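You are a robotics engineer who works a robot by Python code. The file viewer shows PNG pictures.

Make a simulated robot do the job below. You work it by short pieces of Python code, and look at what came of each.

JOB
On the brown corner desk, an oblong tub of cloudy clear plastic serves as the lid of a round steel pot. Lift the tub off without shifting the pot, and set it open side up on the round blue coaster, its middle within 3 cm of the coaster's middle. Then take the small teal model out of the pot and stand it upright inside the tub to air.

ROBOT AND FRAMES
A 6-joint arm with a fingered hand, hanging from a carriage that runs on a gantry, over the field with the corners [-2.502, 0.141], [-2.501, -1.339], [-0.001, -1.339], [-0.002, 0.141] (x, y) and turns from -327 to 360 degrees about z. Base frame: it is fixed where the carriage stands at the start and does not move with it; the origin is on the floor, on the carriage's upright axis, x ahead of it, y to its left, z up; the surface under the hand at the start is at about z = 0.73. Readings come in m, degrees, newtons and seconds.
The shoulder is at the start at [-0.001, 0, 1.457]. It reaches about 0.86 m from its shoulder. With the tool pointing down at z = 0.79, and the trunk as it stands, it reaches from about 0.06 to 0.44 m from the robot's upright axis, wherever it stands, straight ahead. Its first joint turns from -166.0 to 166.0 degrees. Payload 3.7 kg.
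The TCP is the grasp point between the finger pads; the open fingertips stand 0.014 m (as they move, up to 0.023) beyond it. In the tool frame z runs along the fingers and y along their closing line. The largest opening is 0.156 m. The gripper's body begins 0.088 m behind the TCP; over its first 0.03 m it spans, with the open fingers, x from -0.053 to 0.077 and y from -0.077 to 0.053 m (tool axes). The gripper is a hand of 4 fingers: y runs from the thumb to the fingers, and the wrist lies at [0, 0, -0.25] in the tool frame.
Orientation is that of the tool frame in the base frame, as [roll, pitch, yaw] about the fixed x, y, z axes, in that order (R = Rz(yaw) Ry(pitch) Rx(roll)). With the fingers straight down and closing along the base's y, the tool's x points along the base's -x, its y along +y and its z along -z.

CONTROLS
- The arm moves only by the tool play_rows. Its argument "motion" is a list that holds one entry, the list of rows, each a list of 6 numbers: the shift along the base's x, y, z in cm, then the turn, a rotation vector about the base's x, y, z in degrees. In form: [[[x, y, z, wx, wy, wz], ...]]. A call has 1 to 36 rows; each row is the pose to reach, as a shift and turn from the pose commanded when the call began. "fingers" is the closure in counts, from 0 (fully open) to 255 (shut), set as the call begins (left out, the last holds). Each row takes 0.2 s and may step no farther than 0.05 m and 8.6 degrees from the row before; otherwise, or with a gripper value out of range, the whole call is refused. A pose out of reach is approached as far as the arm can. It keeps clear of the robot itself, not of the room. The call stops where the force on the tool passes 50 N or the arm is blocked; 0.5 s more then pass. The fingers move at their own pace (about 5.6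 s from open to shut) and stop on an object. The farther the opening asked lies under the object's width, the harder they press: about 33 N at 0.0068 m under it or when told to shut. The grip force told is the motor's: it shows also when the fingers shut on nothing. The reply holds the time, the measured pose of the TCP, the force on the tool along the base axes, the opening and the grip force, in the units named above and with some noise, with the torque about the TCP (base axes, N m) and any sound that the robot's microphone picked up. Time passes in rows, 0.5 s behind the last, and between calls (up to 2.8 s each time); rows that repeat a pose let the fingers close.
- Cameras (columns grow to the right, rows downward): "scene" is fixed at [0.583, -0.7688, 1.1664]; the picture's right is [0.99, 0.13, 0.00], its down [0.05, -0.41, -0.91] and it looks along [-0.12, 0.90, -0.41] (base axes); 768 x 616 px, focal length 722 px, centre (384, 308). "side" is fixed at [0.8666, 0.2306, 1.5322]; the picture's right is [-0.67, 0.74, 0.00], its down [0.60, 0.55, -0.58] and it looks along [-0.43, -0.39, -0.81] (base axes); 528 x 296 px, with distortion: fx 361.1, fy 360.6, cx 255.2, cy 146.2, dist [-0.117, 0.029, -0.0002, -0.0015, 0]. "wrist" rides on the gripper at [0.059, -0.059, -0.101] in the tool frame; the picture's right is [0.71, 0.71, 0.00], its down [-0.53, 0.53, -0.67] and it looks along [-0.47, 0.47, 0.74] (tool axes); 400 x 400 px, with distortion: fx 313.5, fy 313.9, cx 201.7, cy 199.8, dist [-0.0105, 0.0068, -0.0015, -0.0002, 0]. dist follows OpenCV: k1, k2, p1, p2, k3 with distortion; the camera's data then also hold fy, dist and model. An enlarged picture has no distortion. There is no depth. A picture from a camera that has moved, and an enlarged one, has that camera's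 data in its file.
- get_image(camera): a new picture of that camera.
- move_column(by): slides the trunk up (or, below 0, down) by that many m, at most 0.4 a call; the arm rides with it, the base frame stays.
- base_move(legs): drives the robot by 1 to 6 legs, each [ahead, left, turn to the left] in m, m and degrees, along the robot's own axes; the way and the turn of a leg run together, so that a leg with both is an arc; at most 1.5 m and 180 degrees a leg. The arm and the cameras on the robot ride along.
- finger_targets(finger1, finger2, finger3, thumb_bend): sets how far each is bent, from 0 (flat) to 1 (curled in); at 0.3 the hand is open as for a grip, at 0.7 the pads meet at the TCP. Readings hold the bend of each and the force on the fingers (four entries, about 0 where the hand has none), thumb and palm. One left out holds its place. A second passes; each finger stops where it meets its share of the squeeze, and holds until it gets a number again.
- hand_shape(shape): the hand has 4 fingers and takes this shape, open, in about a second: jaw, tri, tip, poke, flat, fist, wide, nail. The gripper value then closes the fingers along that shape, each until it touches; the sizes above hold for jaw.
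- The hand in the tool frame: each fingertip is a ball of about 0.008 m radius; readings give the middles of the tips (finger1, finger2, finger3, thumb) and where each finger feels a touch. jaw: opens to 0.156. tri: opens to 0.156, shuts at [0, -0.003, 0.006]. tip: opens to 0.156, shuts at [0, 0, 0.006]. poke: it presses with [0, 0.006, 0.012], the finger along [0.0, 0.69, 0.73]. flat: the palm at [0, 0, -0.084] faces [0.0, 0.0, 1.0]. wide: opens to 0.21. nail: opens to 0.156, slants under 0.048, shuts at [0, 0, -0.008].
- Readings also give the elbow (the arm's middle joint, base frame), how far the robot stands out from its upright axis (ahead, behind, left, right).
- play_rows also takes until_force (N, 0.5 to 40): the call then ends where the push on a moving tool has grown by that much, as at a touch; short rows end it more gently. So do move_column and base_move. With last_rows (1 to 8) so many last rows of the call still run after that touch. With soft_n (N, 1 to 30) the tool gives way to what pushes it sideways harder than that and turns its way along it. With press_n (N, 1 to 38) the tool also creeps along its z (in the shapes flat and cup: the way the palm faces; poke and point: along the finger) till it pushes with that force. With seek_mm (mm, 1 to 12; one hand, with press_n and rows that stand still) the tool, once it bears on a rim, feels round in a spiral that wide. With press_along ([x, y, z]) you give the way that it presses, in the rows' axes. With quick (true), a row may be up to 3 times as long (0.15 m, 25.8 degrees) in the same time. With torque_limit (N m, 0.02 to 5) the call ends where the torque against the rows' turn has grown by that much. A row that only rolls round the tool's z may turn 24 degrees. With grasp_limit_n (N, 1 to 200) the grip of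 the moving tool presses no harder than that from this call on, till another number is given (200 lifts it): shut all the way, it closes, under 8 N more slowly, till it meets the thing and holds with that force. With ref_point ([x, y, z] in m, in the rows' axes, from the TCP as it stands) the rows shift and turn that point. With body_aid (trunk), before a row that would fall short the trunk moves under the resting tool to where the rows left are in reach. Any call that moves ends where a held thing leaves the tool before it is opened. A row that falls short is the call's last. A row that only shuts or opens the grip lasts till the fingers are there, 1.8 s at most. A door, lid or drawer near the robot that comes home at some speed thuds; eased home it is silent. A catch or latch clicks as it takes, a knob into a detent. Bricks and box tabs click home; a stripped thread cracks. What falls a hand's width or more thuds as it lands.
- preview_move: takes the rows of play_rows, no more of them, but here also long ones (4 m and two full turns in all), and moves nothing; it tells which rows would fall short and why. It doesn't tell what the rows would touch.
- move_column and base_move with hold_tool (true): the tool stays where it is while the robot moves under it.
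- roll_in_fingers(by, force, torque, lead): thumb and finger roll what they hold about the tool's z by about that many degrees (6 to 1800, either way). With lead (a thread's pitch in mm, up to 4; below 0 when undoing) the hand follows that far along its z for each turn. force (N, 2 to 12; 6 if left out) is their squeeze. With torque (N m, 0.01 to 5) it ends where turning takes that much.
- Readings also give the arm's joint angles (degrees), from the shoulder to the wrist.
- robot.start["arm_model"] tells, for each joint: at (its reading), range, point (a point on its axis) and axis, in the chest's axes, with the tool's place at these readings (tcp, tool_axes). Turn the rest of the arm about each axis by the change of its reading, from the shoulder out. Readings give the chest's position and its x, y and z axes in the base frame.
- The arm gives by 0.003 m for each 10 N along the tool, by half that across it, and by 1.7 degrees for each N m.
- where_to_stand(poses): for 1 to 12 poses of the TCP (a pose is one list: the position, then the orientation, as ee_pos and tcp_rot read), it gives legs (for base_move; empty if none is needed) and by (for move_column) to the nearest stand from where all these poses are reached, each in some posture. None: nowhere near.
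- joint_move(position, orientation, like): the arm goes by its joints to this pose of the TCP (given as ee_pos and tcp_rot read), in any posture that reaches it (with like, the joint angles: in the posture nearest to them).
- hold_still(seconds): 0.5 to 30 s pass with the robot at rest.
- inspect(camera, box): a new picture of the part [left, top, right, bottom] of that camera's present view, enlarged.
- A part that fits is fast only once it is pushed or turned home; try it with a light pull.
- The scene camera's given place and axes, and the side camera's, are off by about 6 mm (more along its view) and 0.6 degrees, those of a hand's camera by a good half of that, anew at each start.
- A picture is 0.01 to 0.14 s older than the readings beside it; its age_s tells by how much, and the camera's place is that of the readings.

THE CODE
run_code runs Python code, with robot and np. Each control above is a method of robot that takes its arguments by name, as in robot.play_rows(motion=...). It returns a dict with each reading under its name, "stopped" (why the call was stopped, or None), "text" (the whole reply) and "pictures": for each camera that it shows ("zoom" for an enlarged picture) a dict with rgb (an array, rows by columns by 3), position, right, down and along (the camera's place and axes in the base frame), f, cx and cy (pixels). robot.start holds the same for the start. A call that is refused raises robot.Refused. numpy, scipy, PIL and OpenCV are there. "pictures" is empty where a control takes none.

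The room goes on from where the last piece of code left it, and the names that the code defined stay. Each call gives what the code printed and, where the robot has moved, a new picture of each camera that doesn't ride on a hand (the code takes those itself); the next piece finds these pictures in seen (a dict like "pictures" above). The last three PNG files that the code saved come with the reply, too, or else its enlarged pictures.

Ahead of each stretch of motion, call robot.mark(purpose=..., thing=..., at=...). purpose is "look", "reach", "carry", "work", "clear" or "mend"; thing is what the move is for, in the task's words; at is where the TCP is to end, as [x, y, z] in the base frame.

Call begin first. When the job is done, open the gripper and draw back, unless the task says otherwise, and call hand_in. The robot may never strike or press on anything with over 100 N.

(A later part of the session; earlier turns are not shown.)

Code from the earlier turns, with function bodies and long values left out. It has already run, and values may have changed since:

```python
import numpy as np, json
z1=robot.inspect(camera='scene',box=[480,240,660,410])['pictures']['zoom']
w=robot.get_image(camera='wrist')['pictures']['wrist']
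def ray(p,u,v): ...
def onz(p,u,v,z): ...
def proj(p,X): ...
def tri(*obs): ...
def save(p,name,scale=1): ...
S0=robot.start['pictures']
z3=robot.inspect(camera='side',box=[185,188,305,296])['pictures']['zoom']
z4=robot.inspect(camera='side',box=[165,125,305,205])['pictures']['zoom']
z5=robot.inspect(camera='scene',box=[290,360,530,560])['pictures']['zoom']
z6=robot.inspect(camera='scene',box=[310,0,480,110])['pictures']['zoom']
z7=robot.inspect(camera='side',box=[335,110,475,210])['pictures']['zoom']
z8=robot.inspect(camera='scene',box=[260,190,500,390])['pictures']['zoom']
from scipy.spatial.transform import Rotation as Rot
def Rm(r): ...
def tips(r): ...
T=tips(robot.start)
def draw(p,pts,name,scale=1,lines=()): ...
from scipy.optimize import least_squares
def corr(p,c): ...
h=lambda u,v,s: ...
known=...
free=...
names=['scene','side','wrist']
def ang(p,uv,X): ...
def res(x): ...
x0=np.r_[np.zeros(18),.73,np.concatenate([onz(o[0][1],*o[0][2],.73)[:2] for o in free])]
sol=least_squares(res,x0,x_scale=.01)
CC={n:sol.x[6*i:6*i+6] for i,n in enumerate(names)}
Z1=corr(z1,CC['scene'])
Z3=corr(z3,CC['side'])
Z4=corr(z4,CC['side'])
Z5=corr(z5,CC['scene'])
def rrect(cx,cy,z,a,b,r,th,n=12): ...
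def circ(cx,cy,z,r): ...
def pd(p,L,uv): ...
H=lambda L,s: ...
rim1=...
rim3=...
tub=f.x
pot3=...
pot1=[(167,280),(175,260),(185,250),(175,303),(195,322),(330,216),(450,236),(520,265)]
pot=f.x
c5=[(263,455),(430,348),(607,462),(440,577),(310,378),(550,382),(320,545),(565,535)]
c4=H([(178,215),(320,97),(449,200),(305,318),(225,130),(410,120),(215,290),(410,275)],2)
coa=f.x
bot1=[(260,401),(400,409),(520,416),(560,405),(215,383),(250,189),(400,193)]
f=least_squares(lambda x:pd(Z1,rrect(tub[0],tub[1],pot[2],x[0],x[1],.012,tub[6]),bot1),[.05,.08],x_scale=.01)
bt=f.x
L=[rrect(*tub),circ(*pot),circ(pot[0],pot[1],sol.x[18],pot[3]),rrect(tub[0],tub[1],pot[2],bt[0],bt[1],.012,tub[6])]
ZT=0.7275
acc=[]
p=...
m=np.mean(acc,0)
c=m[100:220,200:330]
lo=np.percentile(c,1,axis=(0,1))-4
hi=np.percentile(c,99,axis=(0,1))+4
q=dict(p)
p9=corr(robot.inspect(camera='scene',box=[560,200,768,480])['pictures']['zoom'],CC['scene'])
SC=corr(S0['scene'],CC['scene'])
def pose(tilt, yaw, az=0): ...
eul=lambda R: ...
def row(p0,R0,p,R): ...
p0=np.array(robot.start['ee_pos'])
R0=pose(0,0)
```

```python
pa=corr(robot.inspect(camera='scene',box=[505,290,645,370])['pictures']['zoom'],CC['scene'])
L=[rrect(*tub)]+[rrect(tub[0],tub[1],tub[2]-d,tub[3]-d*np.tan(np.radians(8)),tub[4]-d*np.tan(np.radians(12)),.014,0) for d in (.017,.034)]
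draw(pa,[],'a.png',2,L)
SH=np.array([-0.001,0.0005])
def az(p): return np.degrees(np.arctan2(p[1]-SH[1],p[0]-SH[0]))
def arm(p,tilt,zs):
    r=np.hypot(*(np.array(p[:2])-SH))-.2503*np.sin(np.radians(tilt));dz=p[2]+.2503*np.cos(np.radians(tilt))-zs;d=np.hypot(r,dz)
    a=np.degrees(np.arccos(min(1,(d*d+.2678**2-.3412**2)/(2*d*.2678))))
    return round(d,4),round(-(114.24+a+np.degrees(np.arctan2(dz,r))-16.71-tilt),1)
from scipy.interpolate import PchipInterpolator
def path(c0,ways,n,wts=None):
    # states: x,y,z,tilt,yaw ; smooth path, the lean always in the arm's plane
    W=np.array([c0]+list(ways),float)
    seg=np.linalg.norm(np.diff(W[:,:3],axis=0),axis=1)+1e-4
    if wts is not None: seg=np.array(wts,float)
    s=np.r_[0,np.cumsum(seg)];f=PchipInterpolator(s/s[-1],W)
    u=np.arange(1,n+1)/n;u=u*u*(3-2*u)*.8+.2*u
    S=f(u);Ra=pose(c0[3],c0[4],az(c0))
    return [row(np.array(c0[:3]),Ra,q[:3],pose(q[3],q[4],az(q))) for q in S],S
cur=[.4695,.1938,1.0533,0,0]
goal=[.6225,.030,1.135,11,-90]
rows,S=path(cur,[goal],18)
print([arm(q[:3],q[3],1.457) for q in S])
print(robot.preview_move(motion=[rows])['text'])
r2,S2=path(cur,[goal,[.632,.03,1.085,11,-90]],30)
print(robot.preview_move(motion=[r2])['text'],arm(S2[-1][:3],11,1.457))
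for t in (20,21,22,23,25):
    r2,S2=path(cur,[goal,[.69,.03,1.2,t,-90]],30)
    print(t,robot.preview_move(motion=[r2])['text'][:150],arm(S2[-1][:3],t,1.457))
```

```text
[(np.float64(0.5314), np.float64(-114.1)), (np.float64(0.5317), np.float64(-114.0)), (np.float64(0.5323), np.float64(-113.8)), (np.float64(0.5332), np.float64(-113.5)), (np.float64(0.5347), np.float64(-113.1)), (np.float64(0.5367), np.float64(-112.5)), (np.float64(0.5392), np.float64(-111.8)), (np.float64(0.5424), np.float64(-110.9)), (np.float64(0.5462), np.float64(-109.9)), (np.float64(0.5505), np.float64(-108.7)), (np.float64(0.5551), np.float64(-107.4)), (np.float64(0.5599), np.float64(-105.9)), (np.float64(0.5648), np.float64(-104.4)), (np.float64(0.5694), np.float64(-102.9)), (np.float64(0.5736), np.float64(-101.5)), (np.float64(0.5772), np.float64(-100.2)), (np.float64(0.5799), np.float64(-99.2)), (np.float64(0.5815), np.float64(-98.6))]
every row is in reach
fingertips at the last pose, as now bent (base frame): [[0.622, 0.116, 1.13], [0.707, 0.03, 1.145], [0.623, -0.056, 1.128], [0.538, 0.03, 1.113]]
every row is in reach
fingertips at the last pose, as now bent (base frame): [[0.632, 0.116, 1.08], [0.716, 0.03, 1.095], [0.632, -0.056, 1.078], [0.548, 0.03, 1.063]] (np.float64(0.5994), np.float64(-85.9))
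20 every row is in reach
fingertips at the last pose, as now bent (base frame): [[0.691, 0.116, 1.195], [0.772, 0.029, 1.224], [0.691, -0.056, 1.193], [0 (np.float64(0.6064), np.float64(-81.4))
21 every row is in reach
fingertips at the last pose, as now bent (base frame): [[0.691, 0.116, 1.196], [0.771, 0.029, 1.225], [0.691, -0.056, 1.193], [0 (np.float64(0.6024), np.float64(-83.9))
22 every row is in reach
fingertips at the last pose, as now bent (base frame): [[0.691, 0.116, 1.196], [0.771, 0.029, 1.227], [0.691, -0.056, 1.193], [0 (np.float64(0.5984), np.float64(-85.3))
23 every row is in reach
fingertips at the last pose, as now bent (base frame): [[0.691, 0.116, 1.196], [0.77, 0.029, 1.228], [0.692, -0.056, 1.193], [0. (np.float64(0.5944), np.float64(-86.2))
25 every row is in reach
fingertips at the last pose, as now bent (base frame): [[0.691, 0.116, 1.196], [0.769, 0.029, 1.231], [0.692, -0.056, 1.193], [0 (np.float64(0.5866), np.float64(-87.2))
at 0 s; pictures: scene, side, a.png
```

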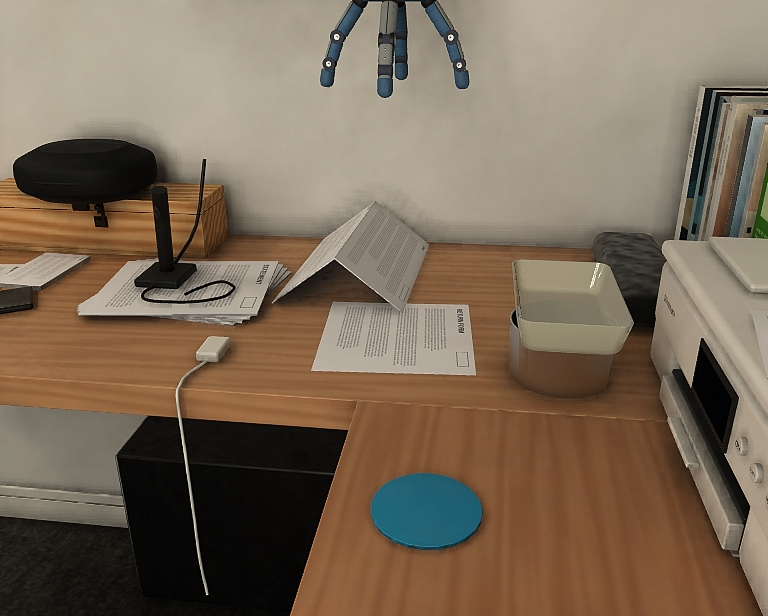

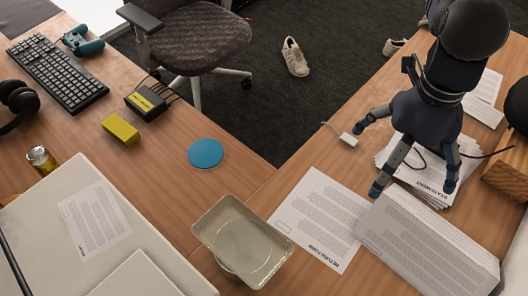

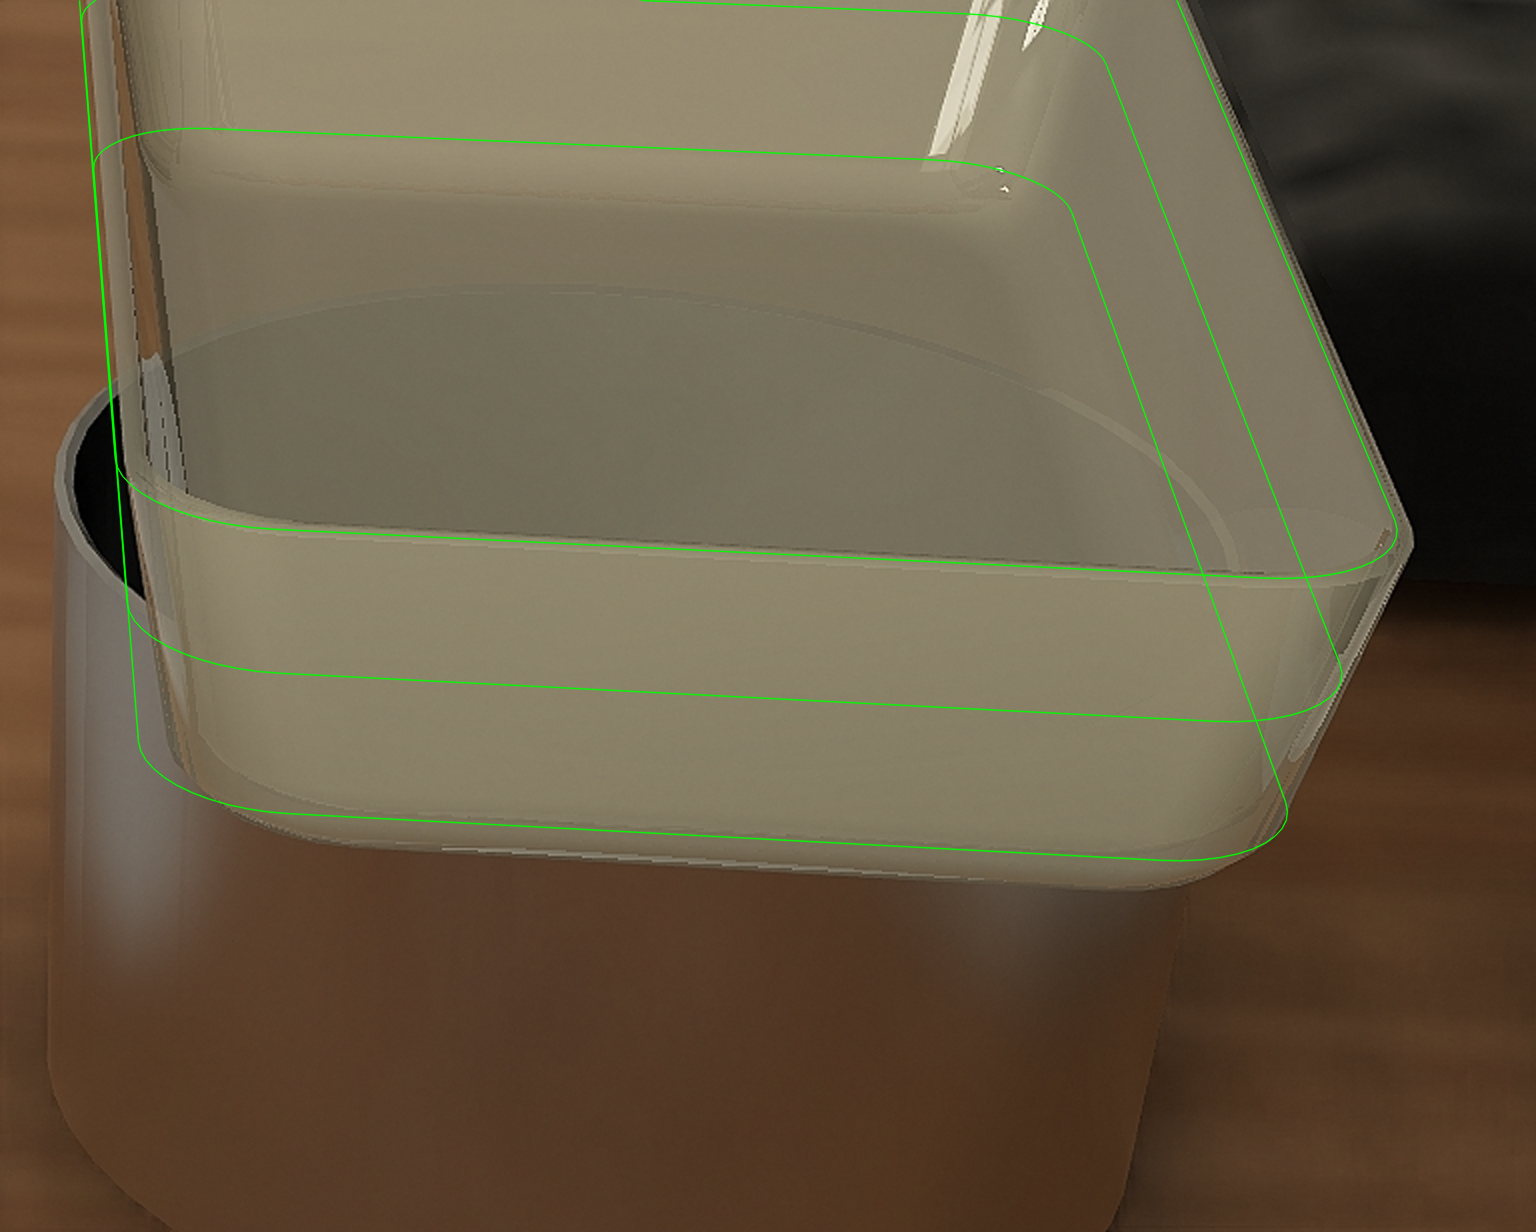

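```python
def show(r):
    print({k:r.get(k) for k in('stopped','t','ee_pos','tcp_rot','contact_force','moment','finger_gap','grip_force','bend','finger forces','fingertips','joint angles','chest position')})
    print([l for l in r['text'].split('\n') if l.split(':')[0] not in robot.start])
robot.mark(purpose='reach',thing='oblong tub',at=[.633,.030,.819])
r=robot.hand_shape(shape='tip');show(r)
r=robot.play_rows(motion=[rows],fingers=200);show(r);cur=list(goal)
print(eul(pose(cur[3],cur[4],az(cur))))
w1=robot.get_image(camera='wrist')['pictures']['wrist'];save(w1,'w.png',2)
```

```text
{'stopped': None, 't': 0.9, 'ee_pos': [0.4699, 0.1943, 1.0533], 'tcp_rot': [180.0, 0.0, 180.0], 'contact_force': [0.2, 0.2, -0.4], 'moment': [-0.02, -0.01, 0.02], 'finger_gap': 0.1559, 'grip_force': 0.0, 'bend': [0.07, 0.3, 0.07, 0.25], 'finger forces': [0.0, 0.1, 0.1, 0.0, 0.0, 0.0], 'fingertips': [[0.1128, -0.0006, -0.0099], [0.0001, 0.0866, 0.0068], [-0.1128, 0.0003, -0.01], [-0.0005, -0.086, 0.0056]], 'joint angles': [-22.4, 41.6, 0.0, 72.7, 0.0, -114.2, -67.7], 'chest position': [-0.0016, 0.0003, 1.4571]}
[]
{'stopped': None, 't': 5.0, 'ee_pos': [0.6217, 0.0305, 1.1335], 'tcp_rot': [168.9, -0.4, 90.1], 'contact_force': [-1.3, -0.1, 0.4], 'moment': [0.0, -0.01, -0.06], 'finger_gap': 0.0337, 'grip_force': 0.1, 'bend': [0.06, 0.62, 0.01, 0.61], 'finger forces': [0.0, 0.0, 0.0, 0.0, 0.0, 0.0], 'fingertips': [[0.1116, 0.0008, -0.0086], [0.0004, 0.0249, 0.0061], [-0.1151, 0.0, -0.0119], [-0.0004, -0.0251, 0.0056]], 'joint angles': [-2.8, 61.0, 0.0, 48.6, -0.7, -98.4, 3.5], 'chest position': [-0.0016, 0.0003, 1.4571]}
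["joints allow a turn about the tool's z of: [170.0, -170.0]"]
[169.01199218816305, -0.5166867984897089, 90.04969704084127]
at 5 s; pictures: scene, side, w.png
```

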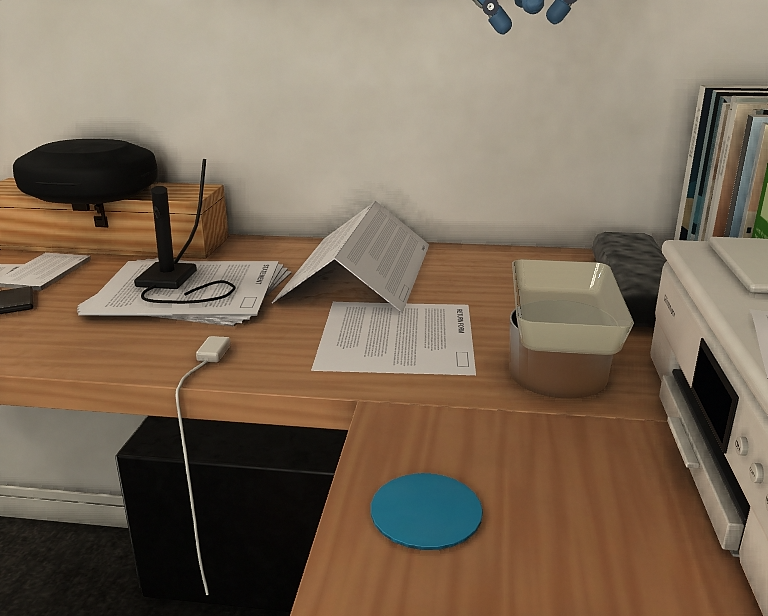

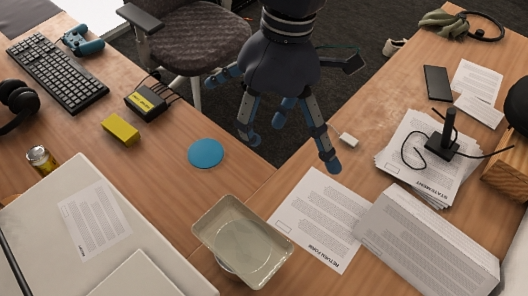

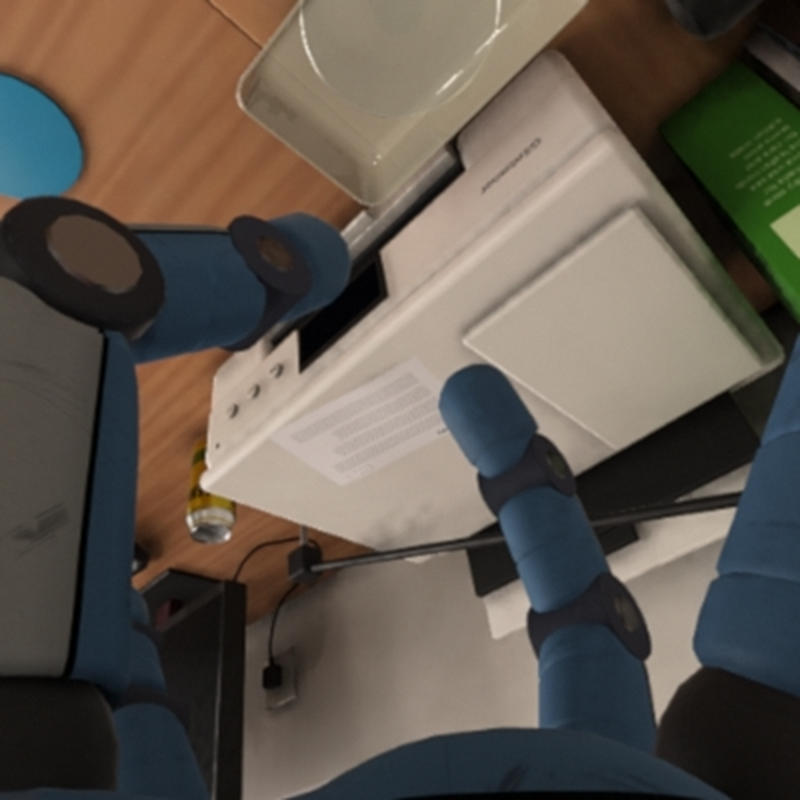

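```python
pa=corr(robot.inspect(camera='scene',box=[460,0,600,60])['pictures']['zoom'],CC['scene'])
pb=corr(robot.inspect(camera='side',box=[195,30,375,185])['pictures']['zoom'],CC['side'])
T1=tips(r);r1=r
draw(pa,T1,'a.png',1.5);draw(pb,T1,'b.png',3)
W1=corr(w1,np.zeros(6))
draw(W1,T1,'w.png',2,[rrect(*tub),circ(*pot),circ(*coa)])
```

```text
at 5 s; pictures: a.png, b.png, w.png
```

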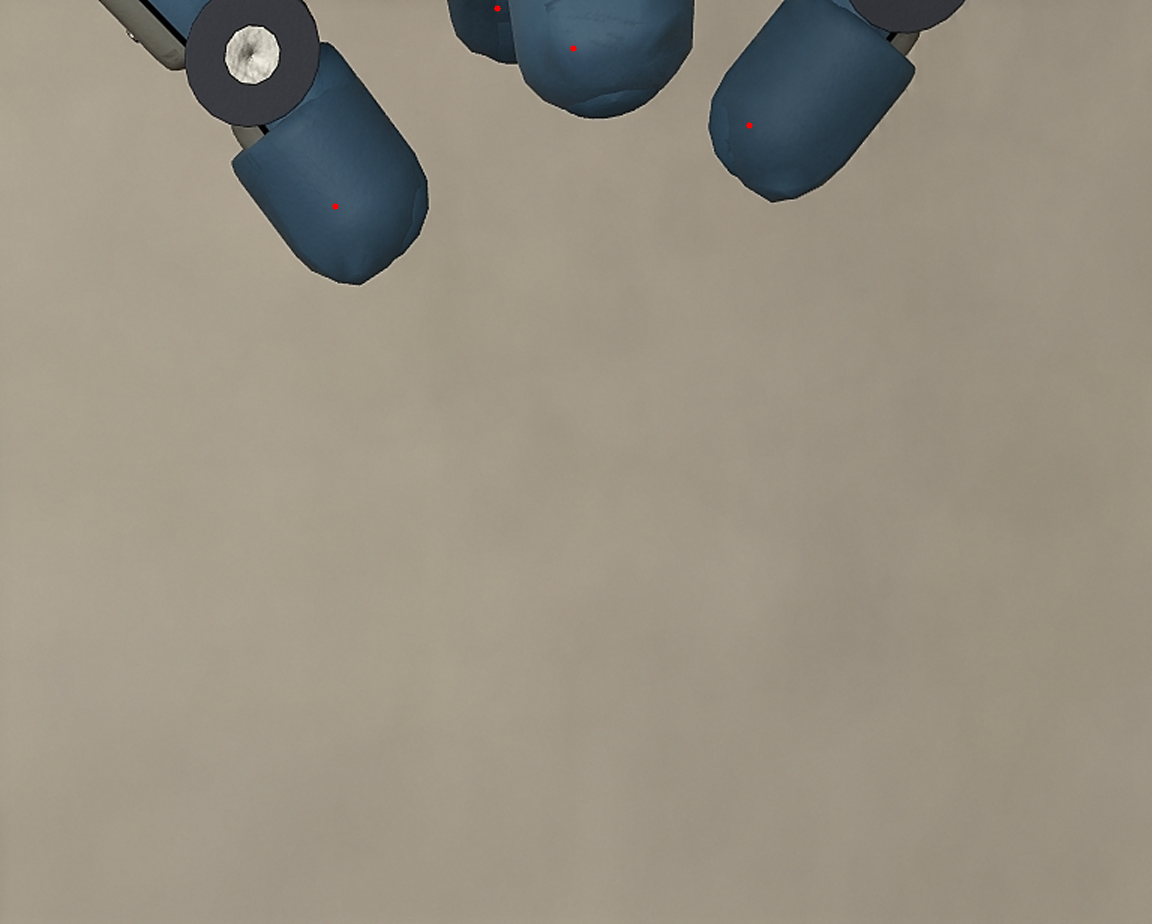

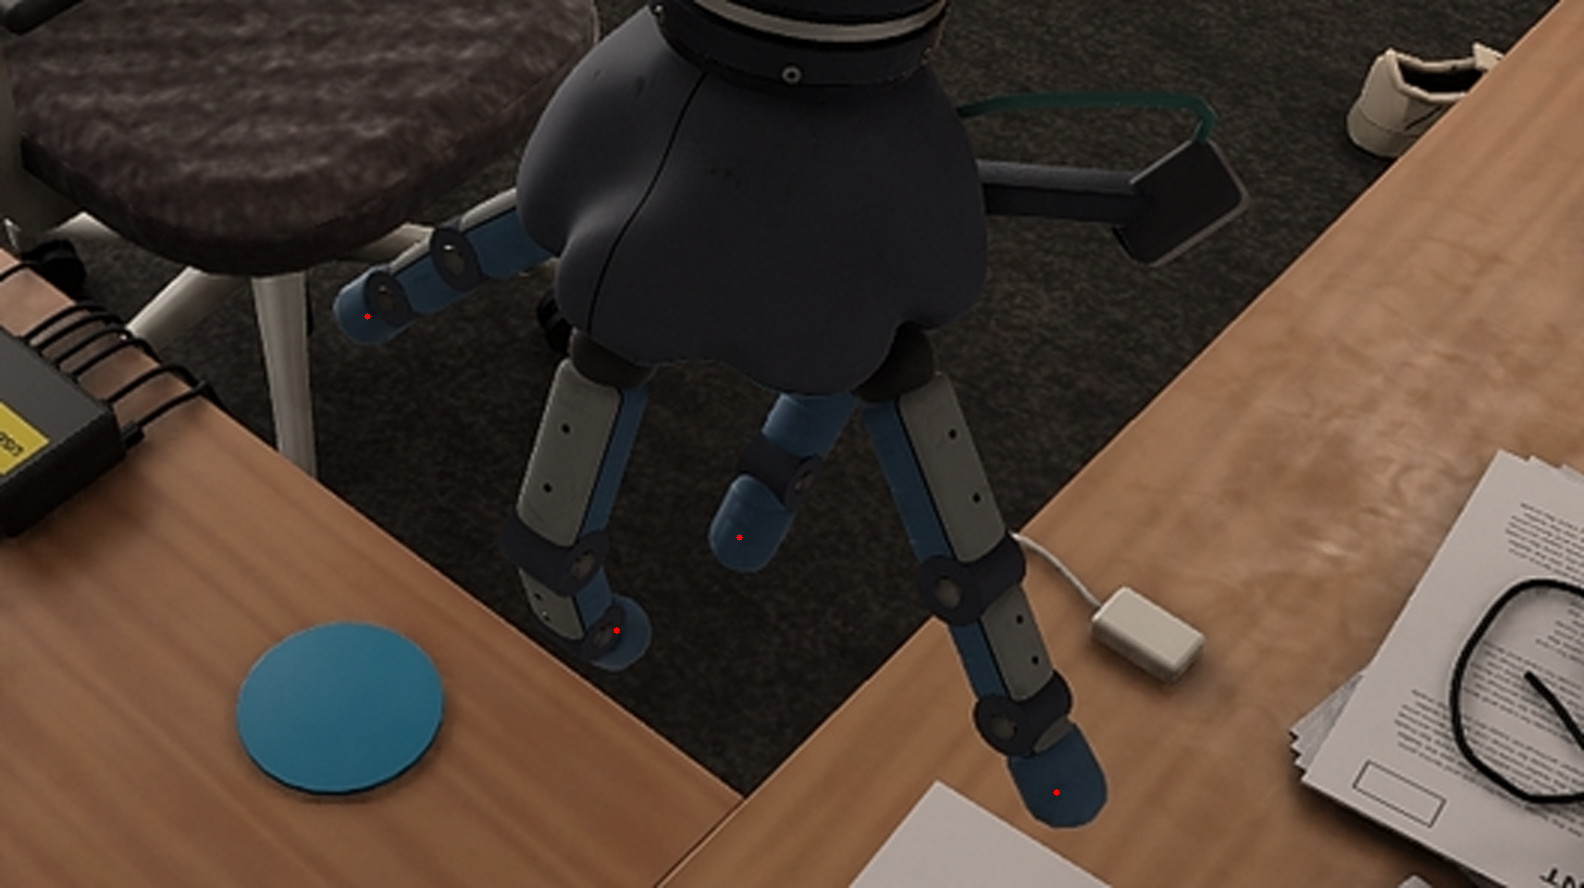

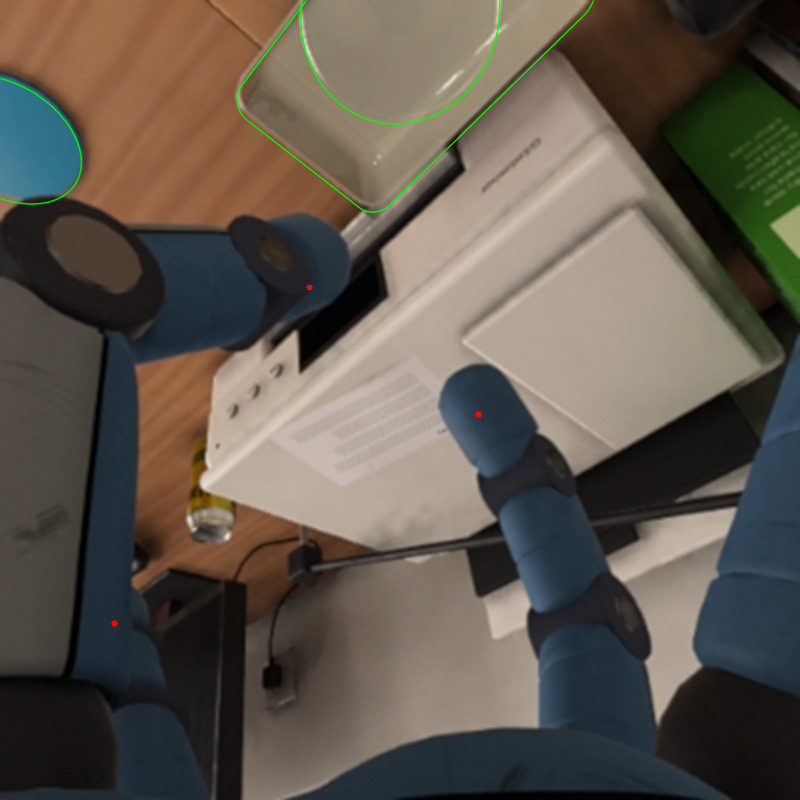

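```python
r=robot.move_column(by=-.268);show(r)
zs=r['chest position'][2];cur[2]+=zs-1.4571;print(cur)
w2=robot.get_image(camera='wrist')['pictures']['wrist']
pa=corr(robot.inspect(camera='scene',box=[440,180,660,380])['pictures']['zoom'],CC['scene'])
pb=corr(robot.inspect(camera='side',box=[180,140,360,296])['pictures']['zoom'],CC['side'])
T2=tips(r);r2=r;print(T2)
L=[rrect(*tub),circ(*pot)]
draw(pa,T2,'a.png',1.5,L);draw(pb,T2,'b.png',2.5,L);draw(w2,T2,'w.png',2.5,L)
```

```text
{'stopped': None, 't': 9.1, 'ee_pos': [0.6226, 0.0313, 0.8655], 'tcp_rot': [168.8, -0.4, 90.2], 'contact_force': [0.8, -0.6, -0.5], 'moment': [0.0, 0.04, -0.02], 'finger_gap': 0.0337, 'grip_force': 0.2, 'bend': [0.06, 0.62, 0.01, 0.61], 'finger forces': [0.0, 0.0, 0.1, 0.0, 0.0, 0.0], 'fingertips': [[0.1116, 0.0008, -0.0086], [0.0004, 0.0249, 0.0061], [-0.1151, 0.0, -0.0119], [-0.0004, -0.0251, 0.0056]], 'joint angles': [-2.8, 61.0, 0.0, 48.5, -0.7, -98.3, 3.4], 'chest position': [-0.001, -0.0002, 1.1907]}
[]
[0.6225, 0.03, 0.8686, 11, -90]
[[ 0.6213  0.1428  0.8749]
 [ 0.6482  0.0318  0.8644]
 [ 0.6207 -0.0839  0.8764]
 [ 0.5991  0.0309  0.8551]]
at 9 s; pictures: scene, side, a.png, b.png, w.png
```

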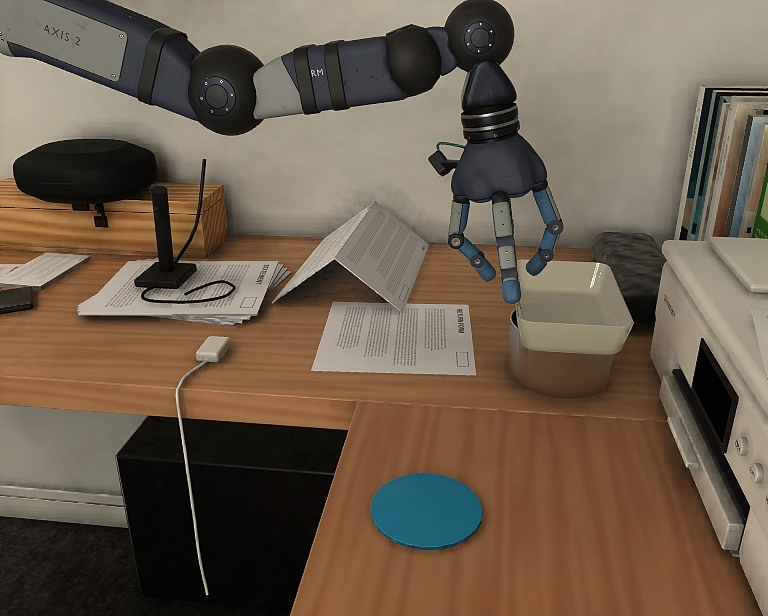

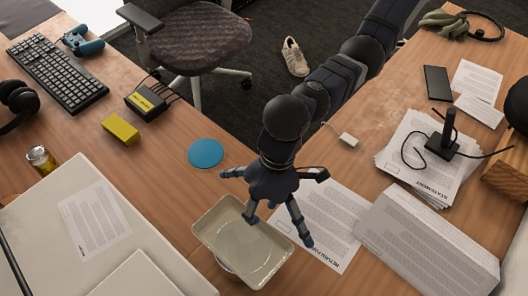

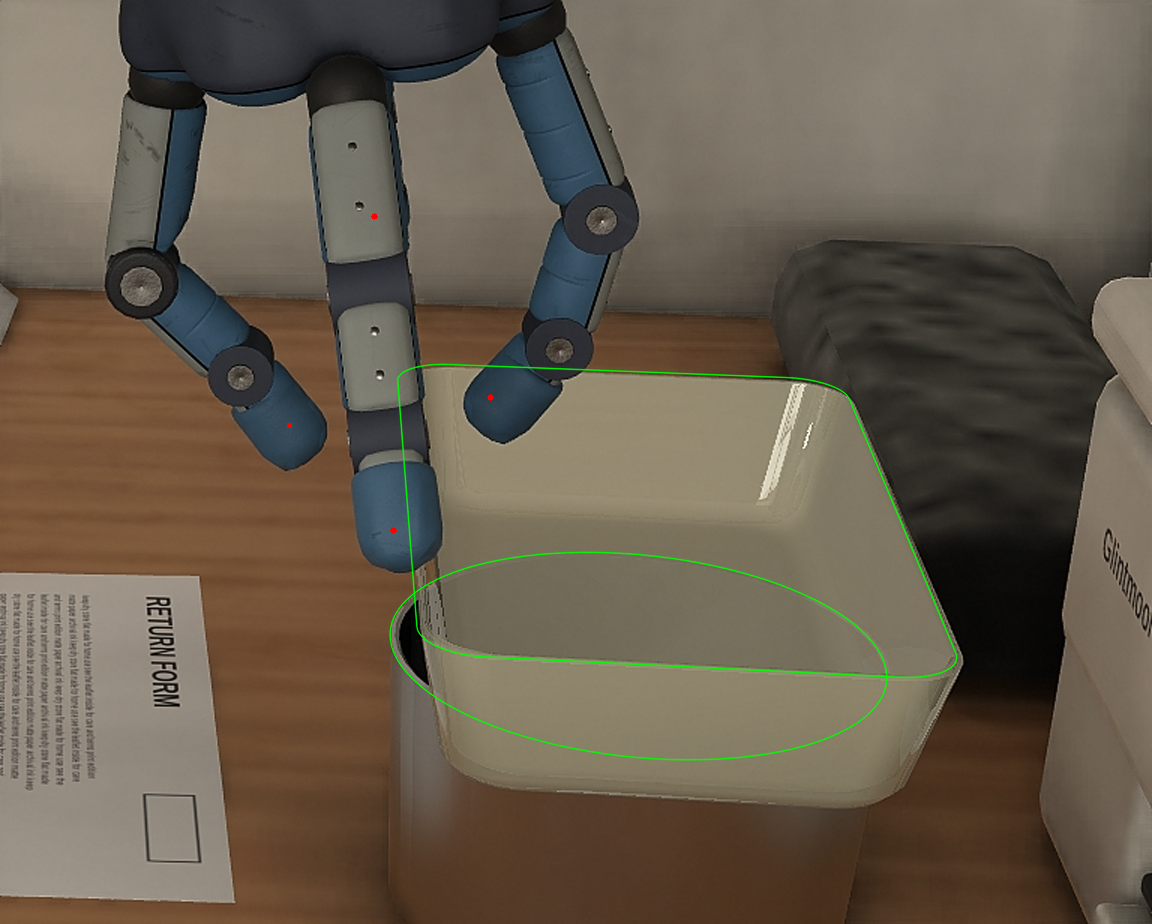

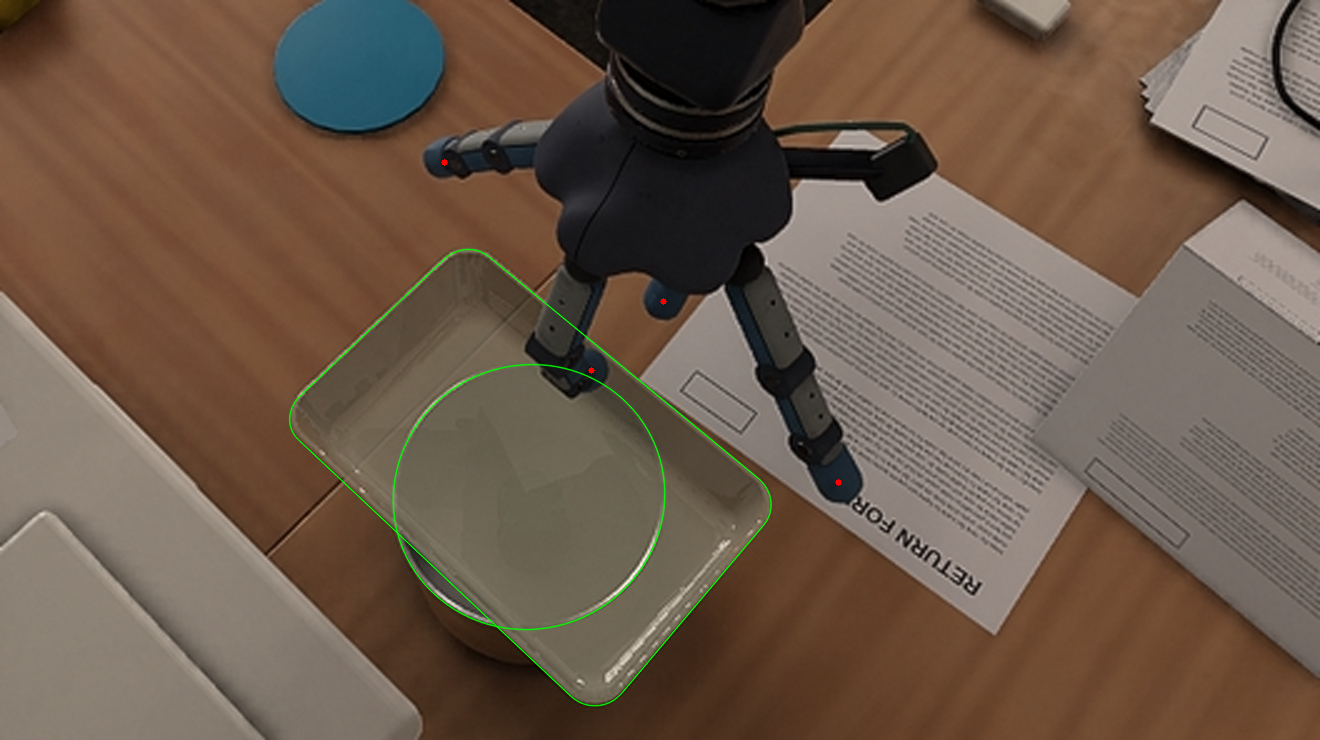

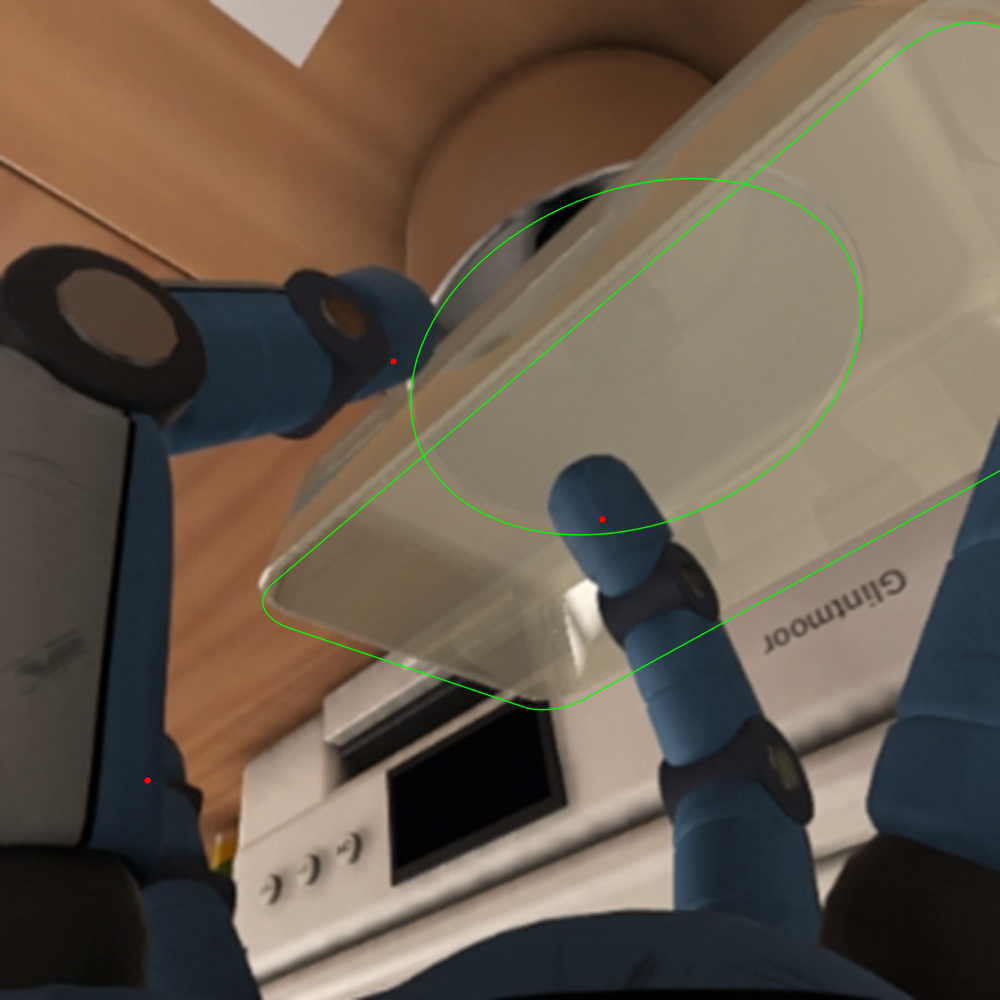

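```python
cur[2]=.867;zs=1.189
def go(ways,n,wts=None,extra=0,pre=True,**kw):
    global cur
    rows,S=path(cur,ways,n,wts);rows=rows+[rows[-1]]*extra
    if pre:
        t=robot.preview_move(motion=[rows])['text']
        assert t.startswith('every row'),t
    r=robot.play_rows(motion=[rows],**kw);show(r)
    if r['stopped'] is None: cur=list(ways[-1])
    return r
r=go([[.6332,.0295,.825,11,-90]],7,fingers=218)
assert r['stopped'] is None and max(r['finger forces'])<1
r=robot.play_rows(motion=[[[0]*6]*3],fingers=255);show(r)
def look(box1,box2,L=()):
    global pa,pb,pw
    pw=robot.get_image(camera='wrist')['pictures']['wrist']
    pa=corr(robot.inspect(camera='scene',box=box1)['pictures']['zoom'],CC['scene'])
    pb=corr(robot.inspect(camera='side',box=box2)['pictures']['zoom'],CC['side'])
    draw(pa,[],'a.png',1.5,L);draw(pb,[],'b.png',2.5,L);draw(pw,[],'w.png',2,())
look([440,210,660,410],[180,140,360,296],L)
```

```text
{'stopped': None, 't': 10.9, 'ee_pos': [0.6323, 0.0303, 0.8233], 'tcp_rot': [168.8, -0.6, 90.1], 'contact_force': [-0.9, -0.2, -0.2], 'moment': [0.0, 0.0, 0.01], 'finger_gap': 0.0226, 'grip_force': 0.1, 'bend': [0.0, 0.65, 0.02, 0.64], 'finger forces': [0.0, 0.1, 0.1, 0.1, 0.0, 0.1], 'fingertips': [[0.1151, -0.0002, -0.0123], [0.0007, 0.0194, 0.0055], [-0.1151, 0.0, -0.0119], [-0.0002, -0.0194, 0.0052]], 'joint angles': [-2.6, 62.8, 0.0, 35.3, -1.3, -87.0, 3.8], 'chest position': [-0.0011, -0.0002, 1.1907]}
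["joints allow a turn about the tool's z of: [180.0, -180.0]"]
{'stopped': None, 't': 12.5, 'ee_pos': [0.6322, 0.0301, 0.8231], 'tcp_rot': [168.8, -0.5, 90.1], 'contact_force': [0.7, 0.4, 0.5], 'moment': [-0.01, 0.01, 0.01], 'finger_gap': 0.0, 'grip_force': 32.1, 'bend': [0.08, 0.71, 0.08, 0.71], 'finger forces': [3.9, 30.1, 4.0, 0.0, 30.6, 0.0], 'fingertips': [[0.1108, 0.0004, -0.0076], [0.0, 0.0066, 0.0063], [-0.1103, 0.0001, -0.0084], [-0.0002, -0.0056, 0.0051]], 'joint angles': [-2.6, 62.7, 0.0, 35.4, -1.1, -87.0, 3.7], 'chest position': [-0.001, -0.0002, 1.1907]}
['mean force: [0.0, 0.08, -0.01]', 'touch: [[0.0954, -0.0014, -0.0191], [-0.0002, 0.0025, 0.0054], [-0.095, -0.0009, -0.0187], [-0.0002, -0.0008, 0.0056]]', "joints allow a turn about the tool's z of: [180.0, -180.0]"]
at 13 s; pictures: scene, side, a.png, b.png, w.png
```

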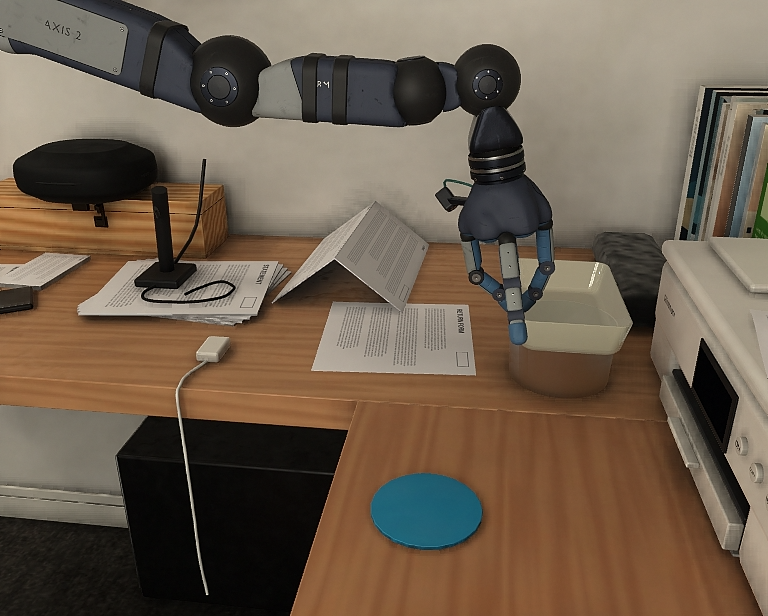

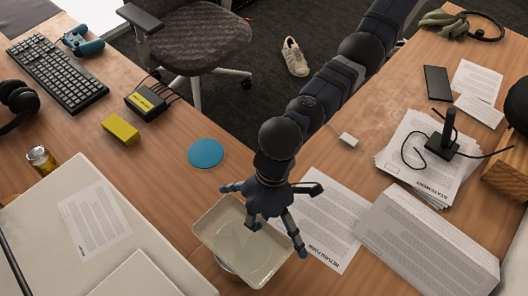

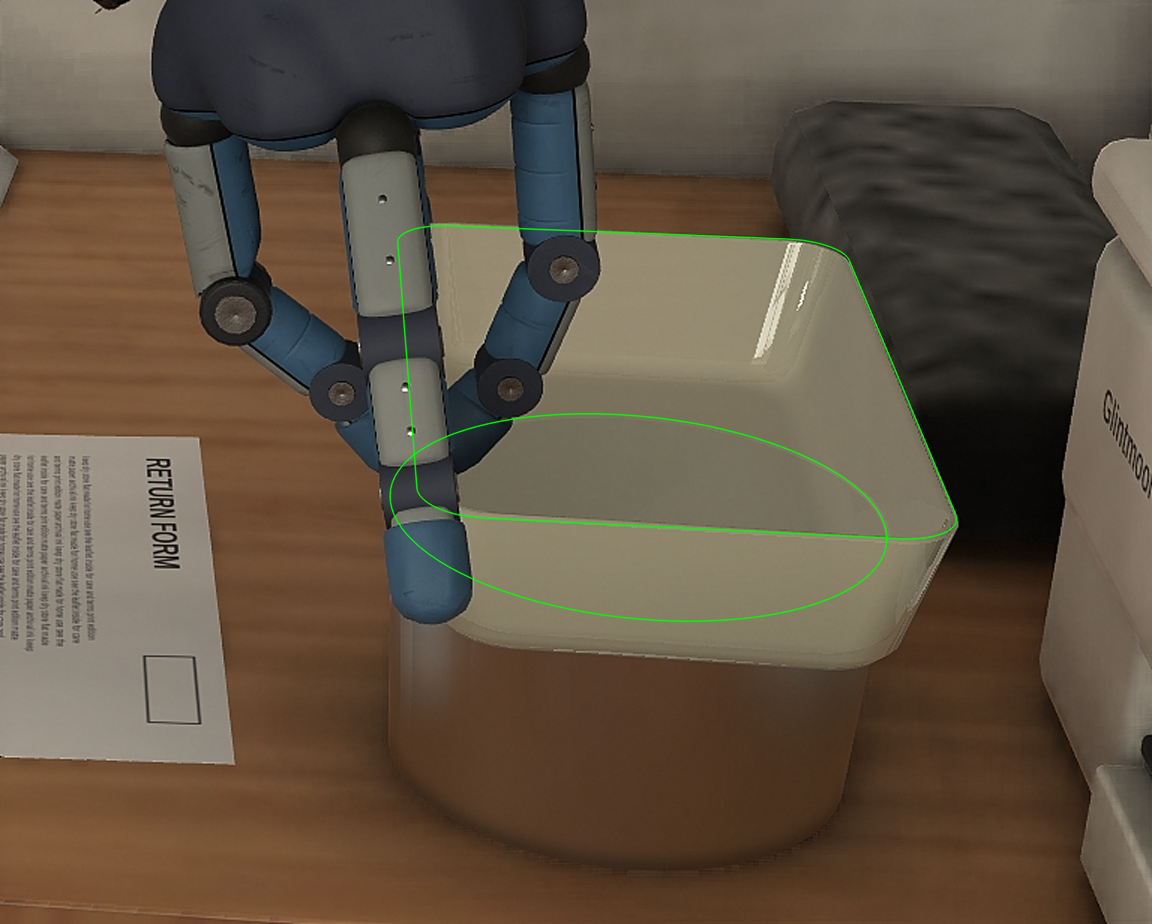

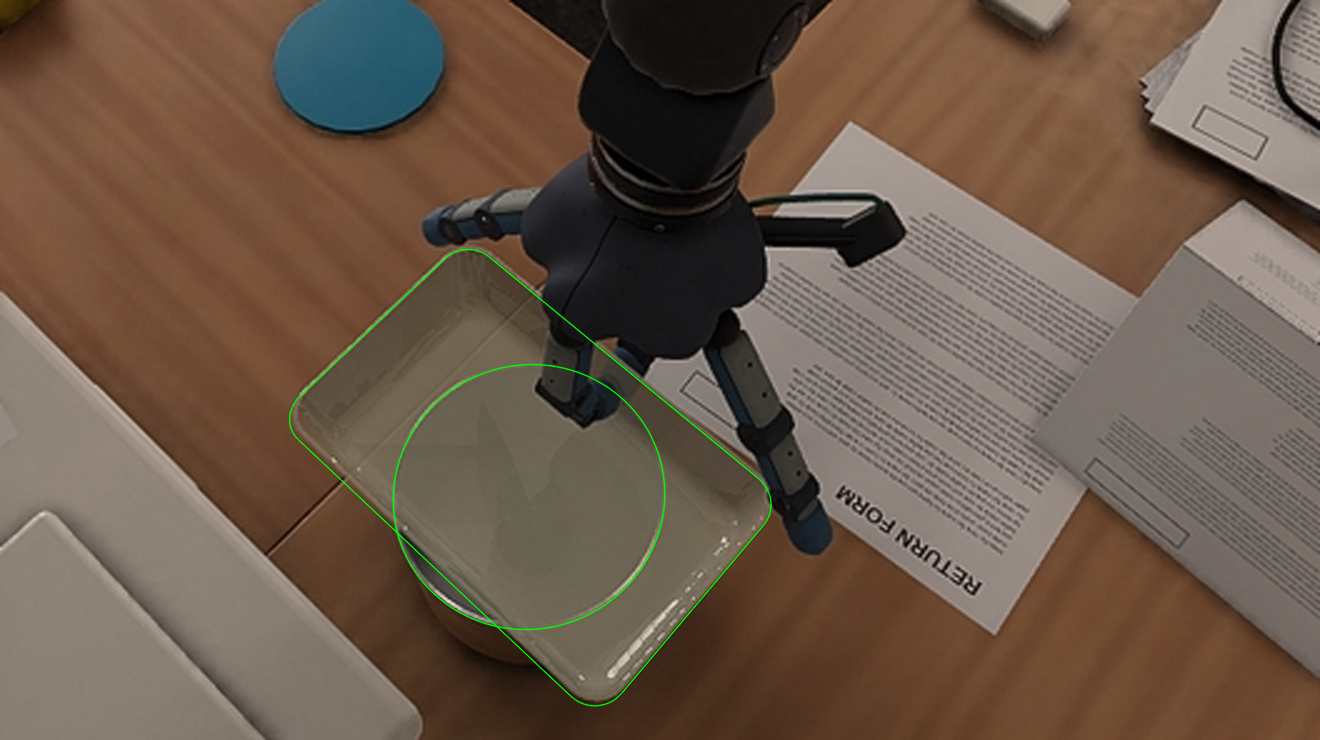

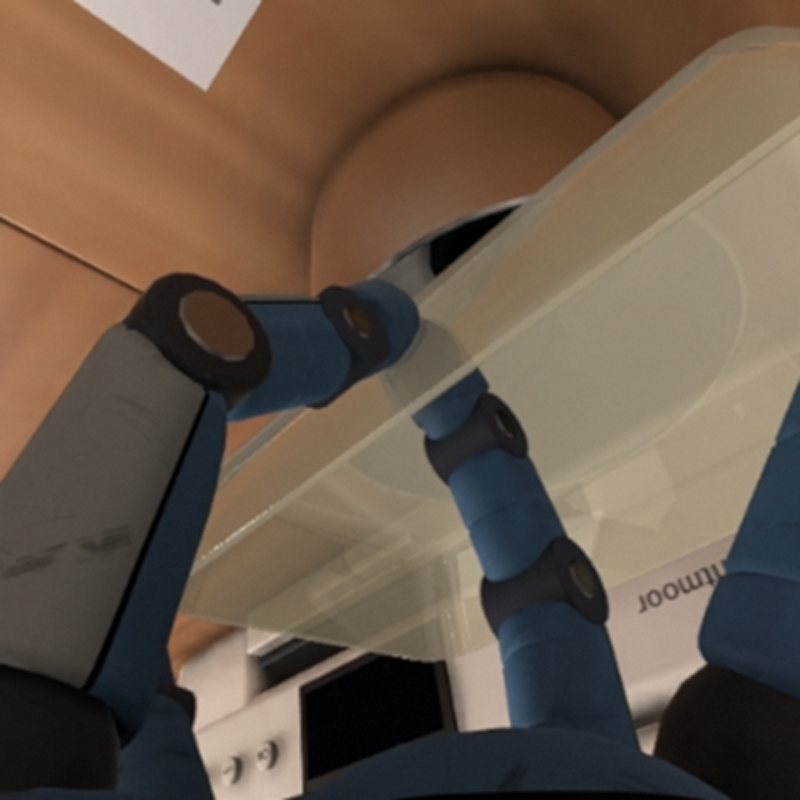

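```python
u=(coa[:2]-SH)/np.linalg.norm(coa[:2]-SH);pl=coa[:2]-u*.057;print(pl,az(pl))
robot.mark(purpose='carry',thing='oblong tub',at=[float(pl[0]),float(pl[1]),.758])
r=go([[.632,.0295,.862,11,-90]],6)
look([440,190,660,410],[180,140,360,296],[circ(*pot),rrect(tub[0]-.001,tub[1],tub[2]+.037,*tub[3:])])
for z in (.86,.83,.80,.78,.758): print(z,arm([*pl,z],11,1.19))
```

```text
[ 0.4974 -0.2181] -23.686166550930174
{'stopped': None, 't': 14.0, 'ee_pos': [0.6323, 0.0308, 0.8601], 'tcp_rot': [168.7, -0.5, 90.1], 'contact_force': [0.5, 0.2, -0.2], 'moment': [0.0, 0.05, 0.01], 'finger_gap': 0.0, 'grip_force': 33.5, 'bend': [0.08, 0.71, 0.08, 0.71], 'finger forces': [4.6, 29.8, 4.6, 0.0, 30.4, 0.0], 'fingertips': [[0.1108, 0.0004, -0.0076], [-0.0009, 0.0058, 0.0053], [-0.1103, 0.0001, -0.0084], [-0.0002, -0.0056, 0.0051]], 'joint angles': [-6.7, 68.4, 0.0, 31.6, 33.6, -88.6, -27.0], 'chest position': [-0.0019, -0.0005, 1.1895]}
['touch: [[0.0948, 0.0002, -0.0175], [0.0005, 0.002, 0.0062], [-0.0952, -0.0009, -0.0193], [0.0, -0.0012, 0.0062]]', "joints allow a turn about the tool's z of: [200.0, -140.0]"]
0.86 (np.float64(0.5036), np.float64(-116.1))
0.83 (np.float64(0.5094), np.float64(-111.6))
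0.8 (np.float64(0.517), np.float64(-106.8))
0.78 (np.float64(0.5229), np.float64(-103.5))
0.758 (np.float64(0.5303), np.float64(-99.6))
at 14 s; pictures: scene, side, a.png, b.png, w.png
```

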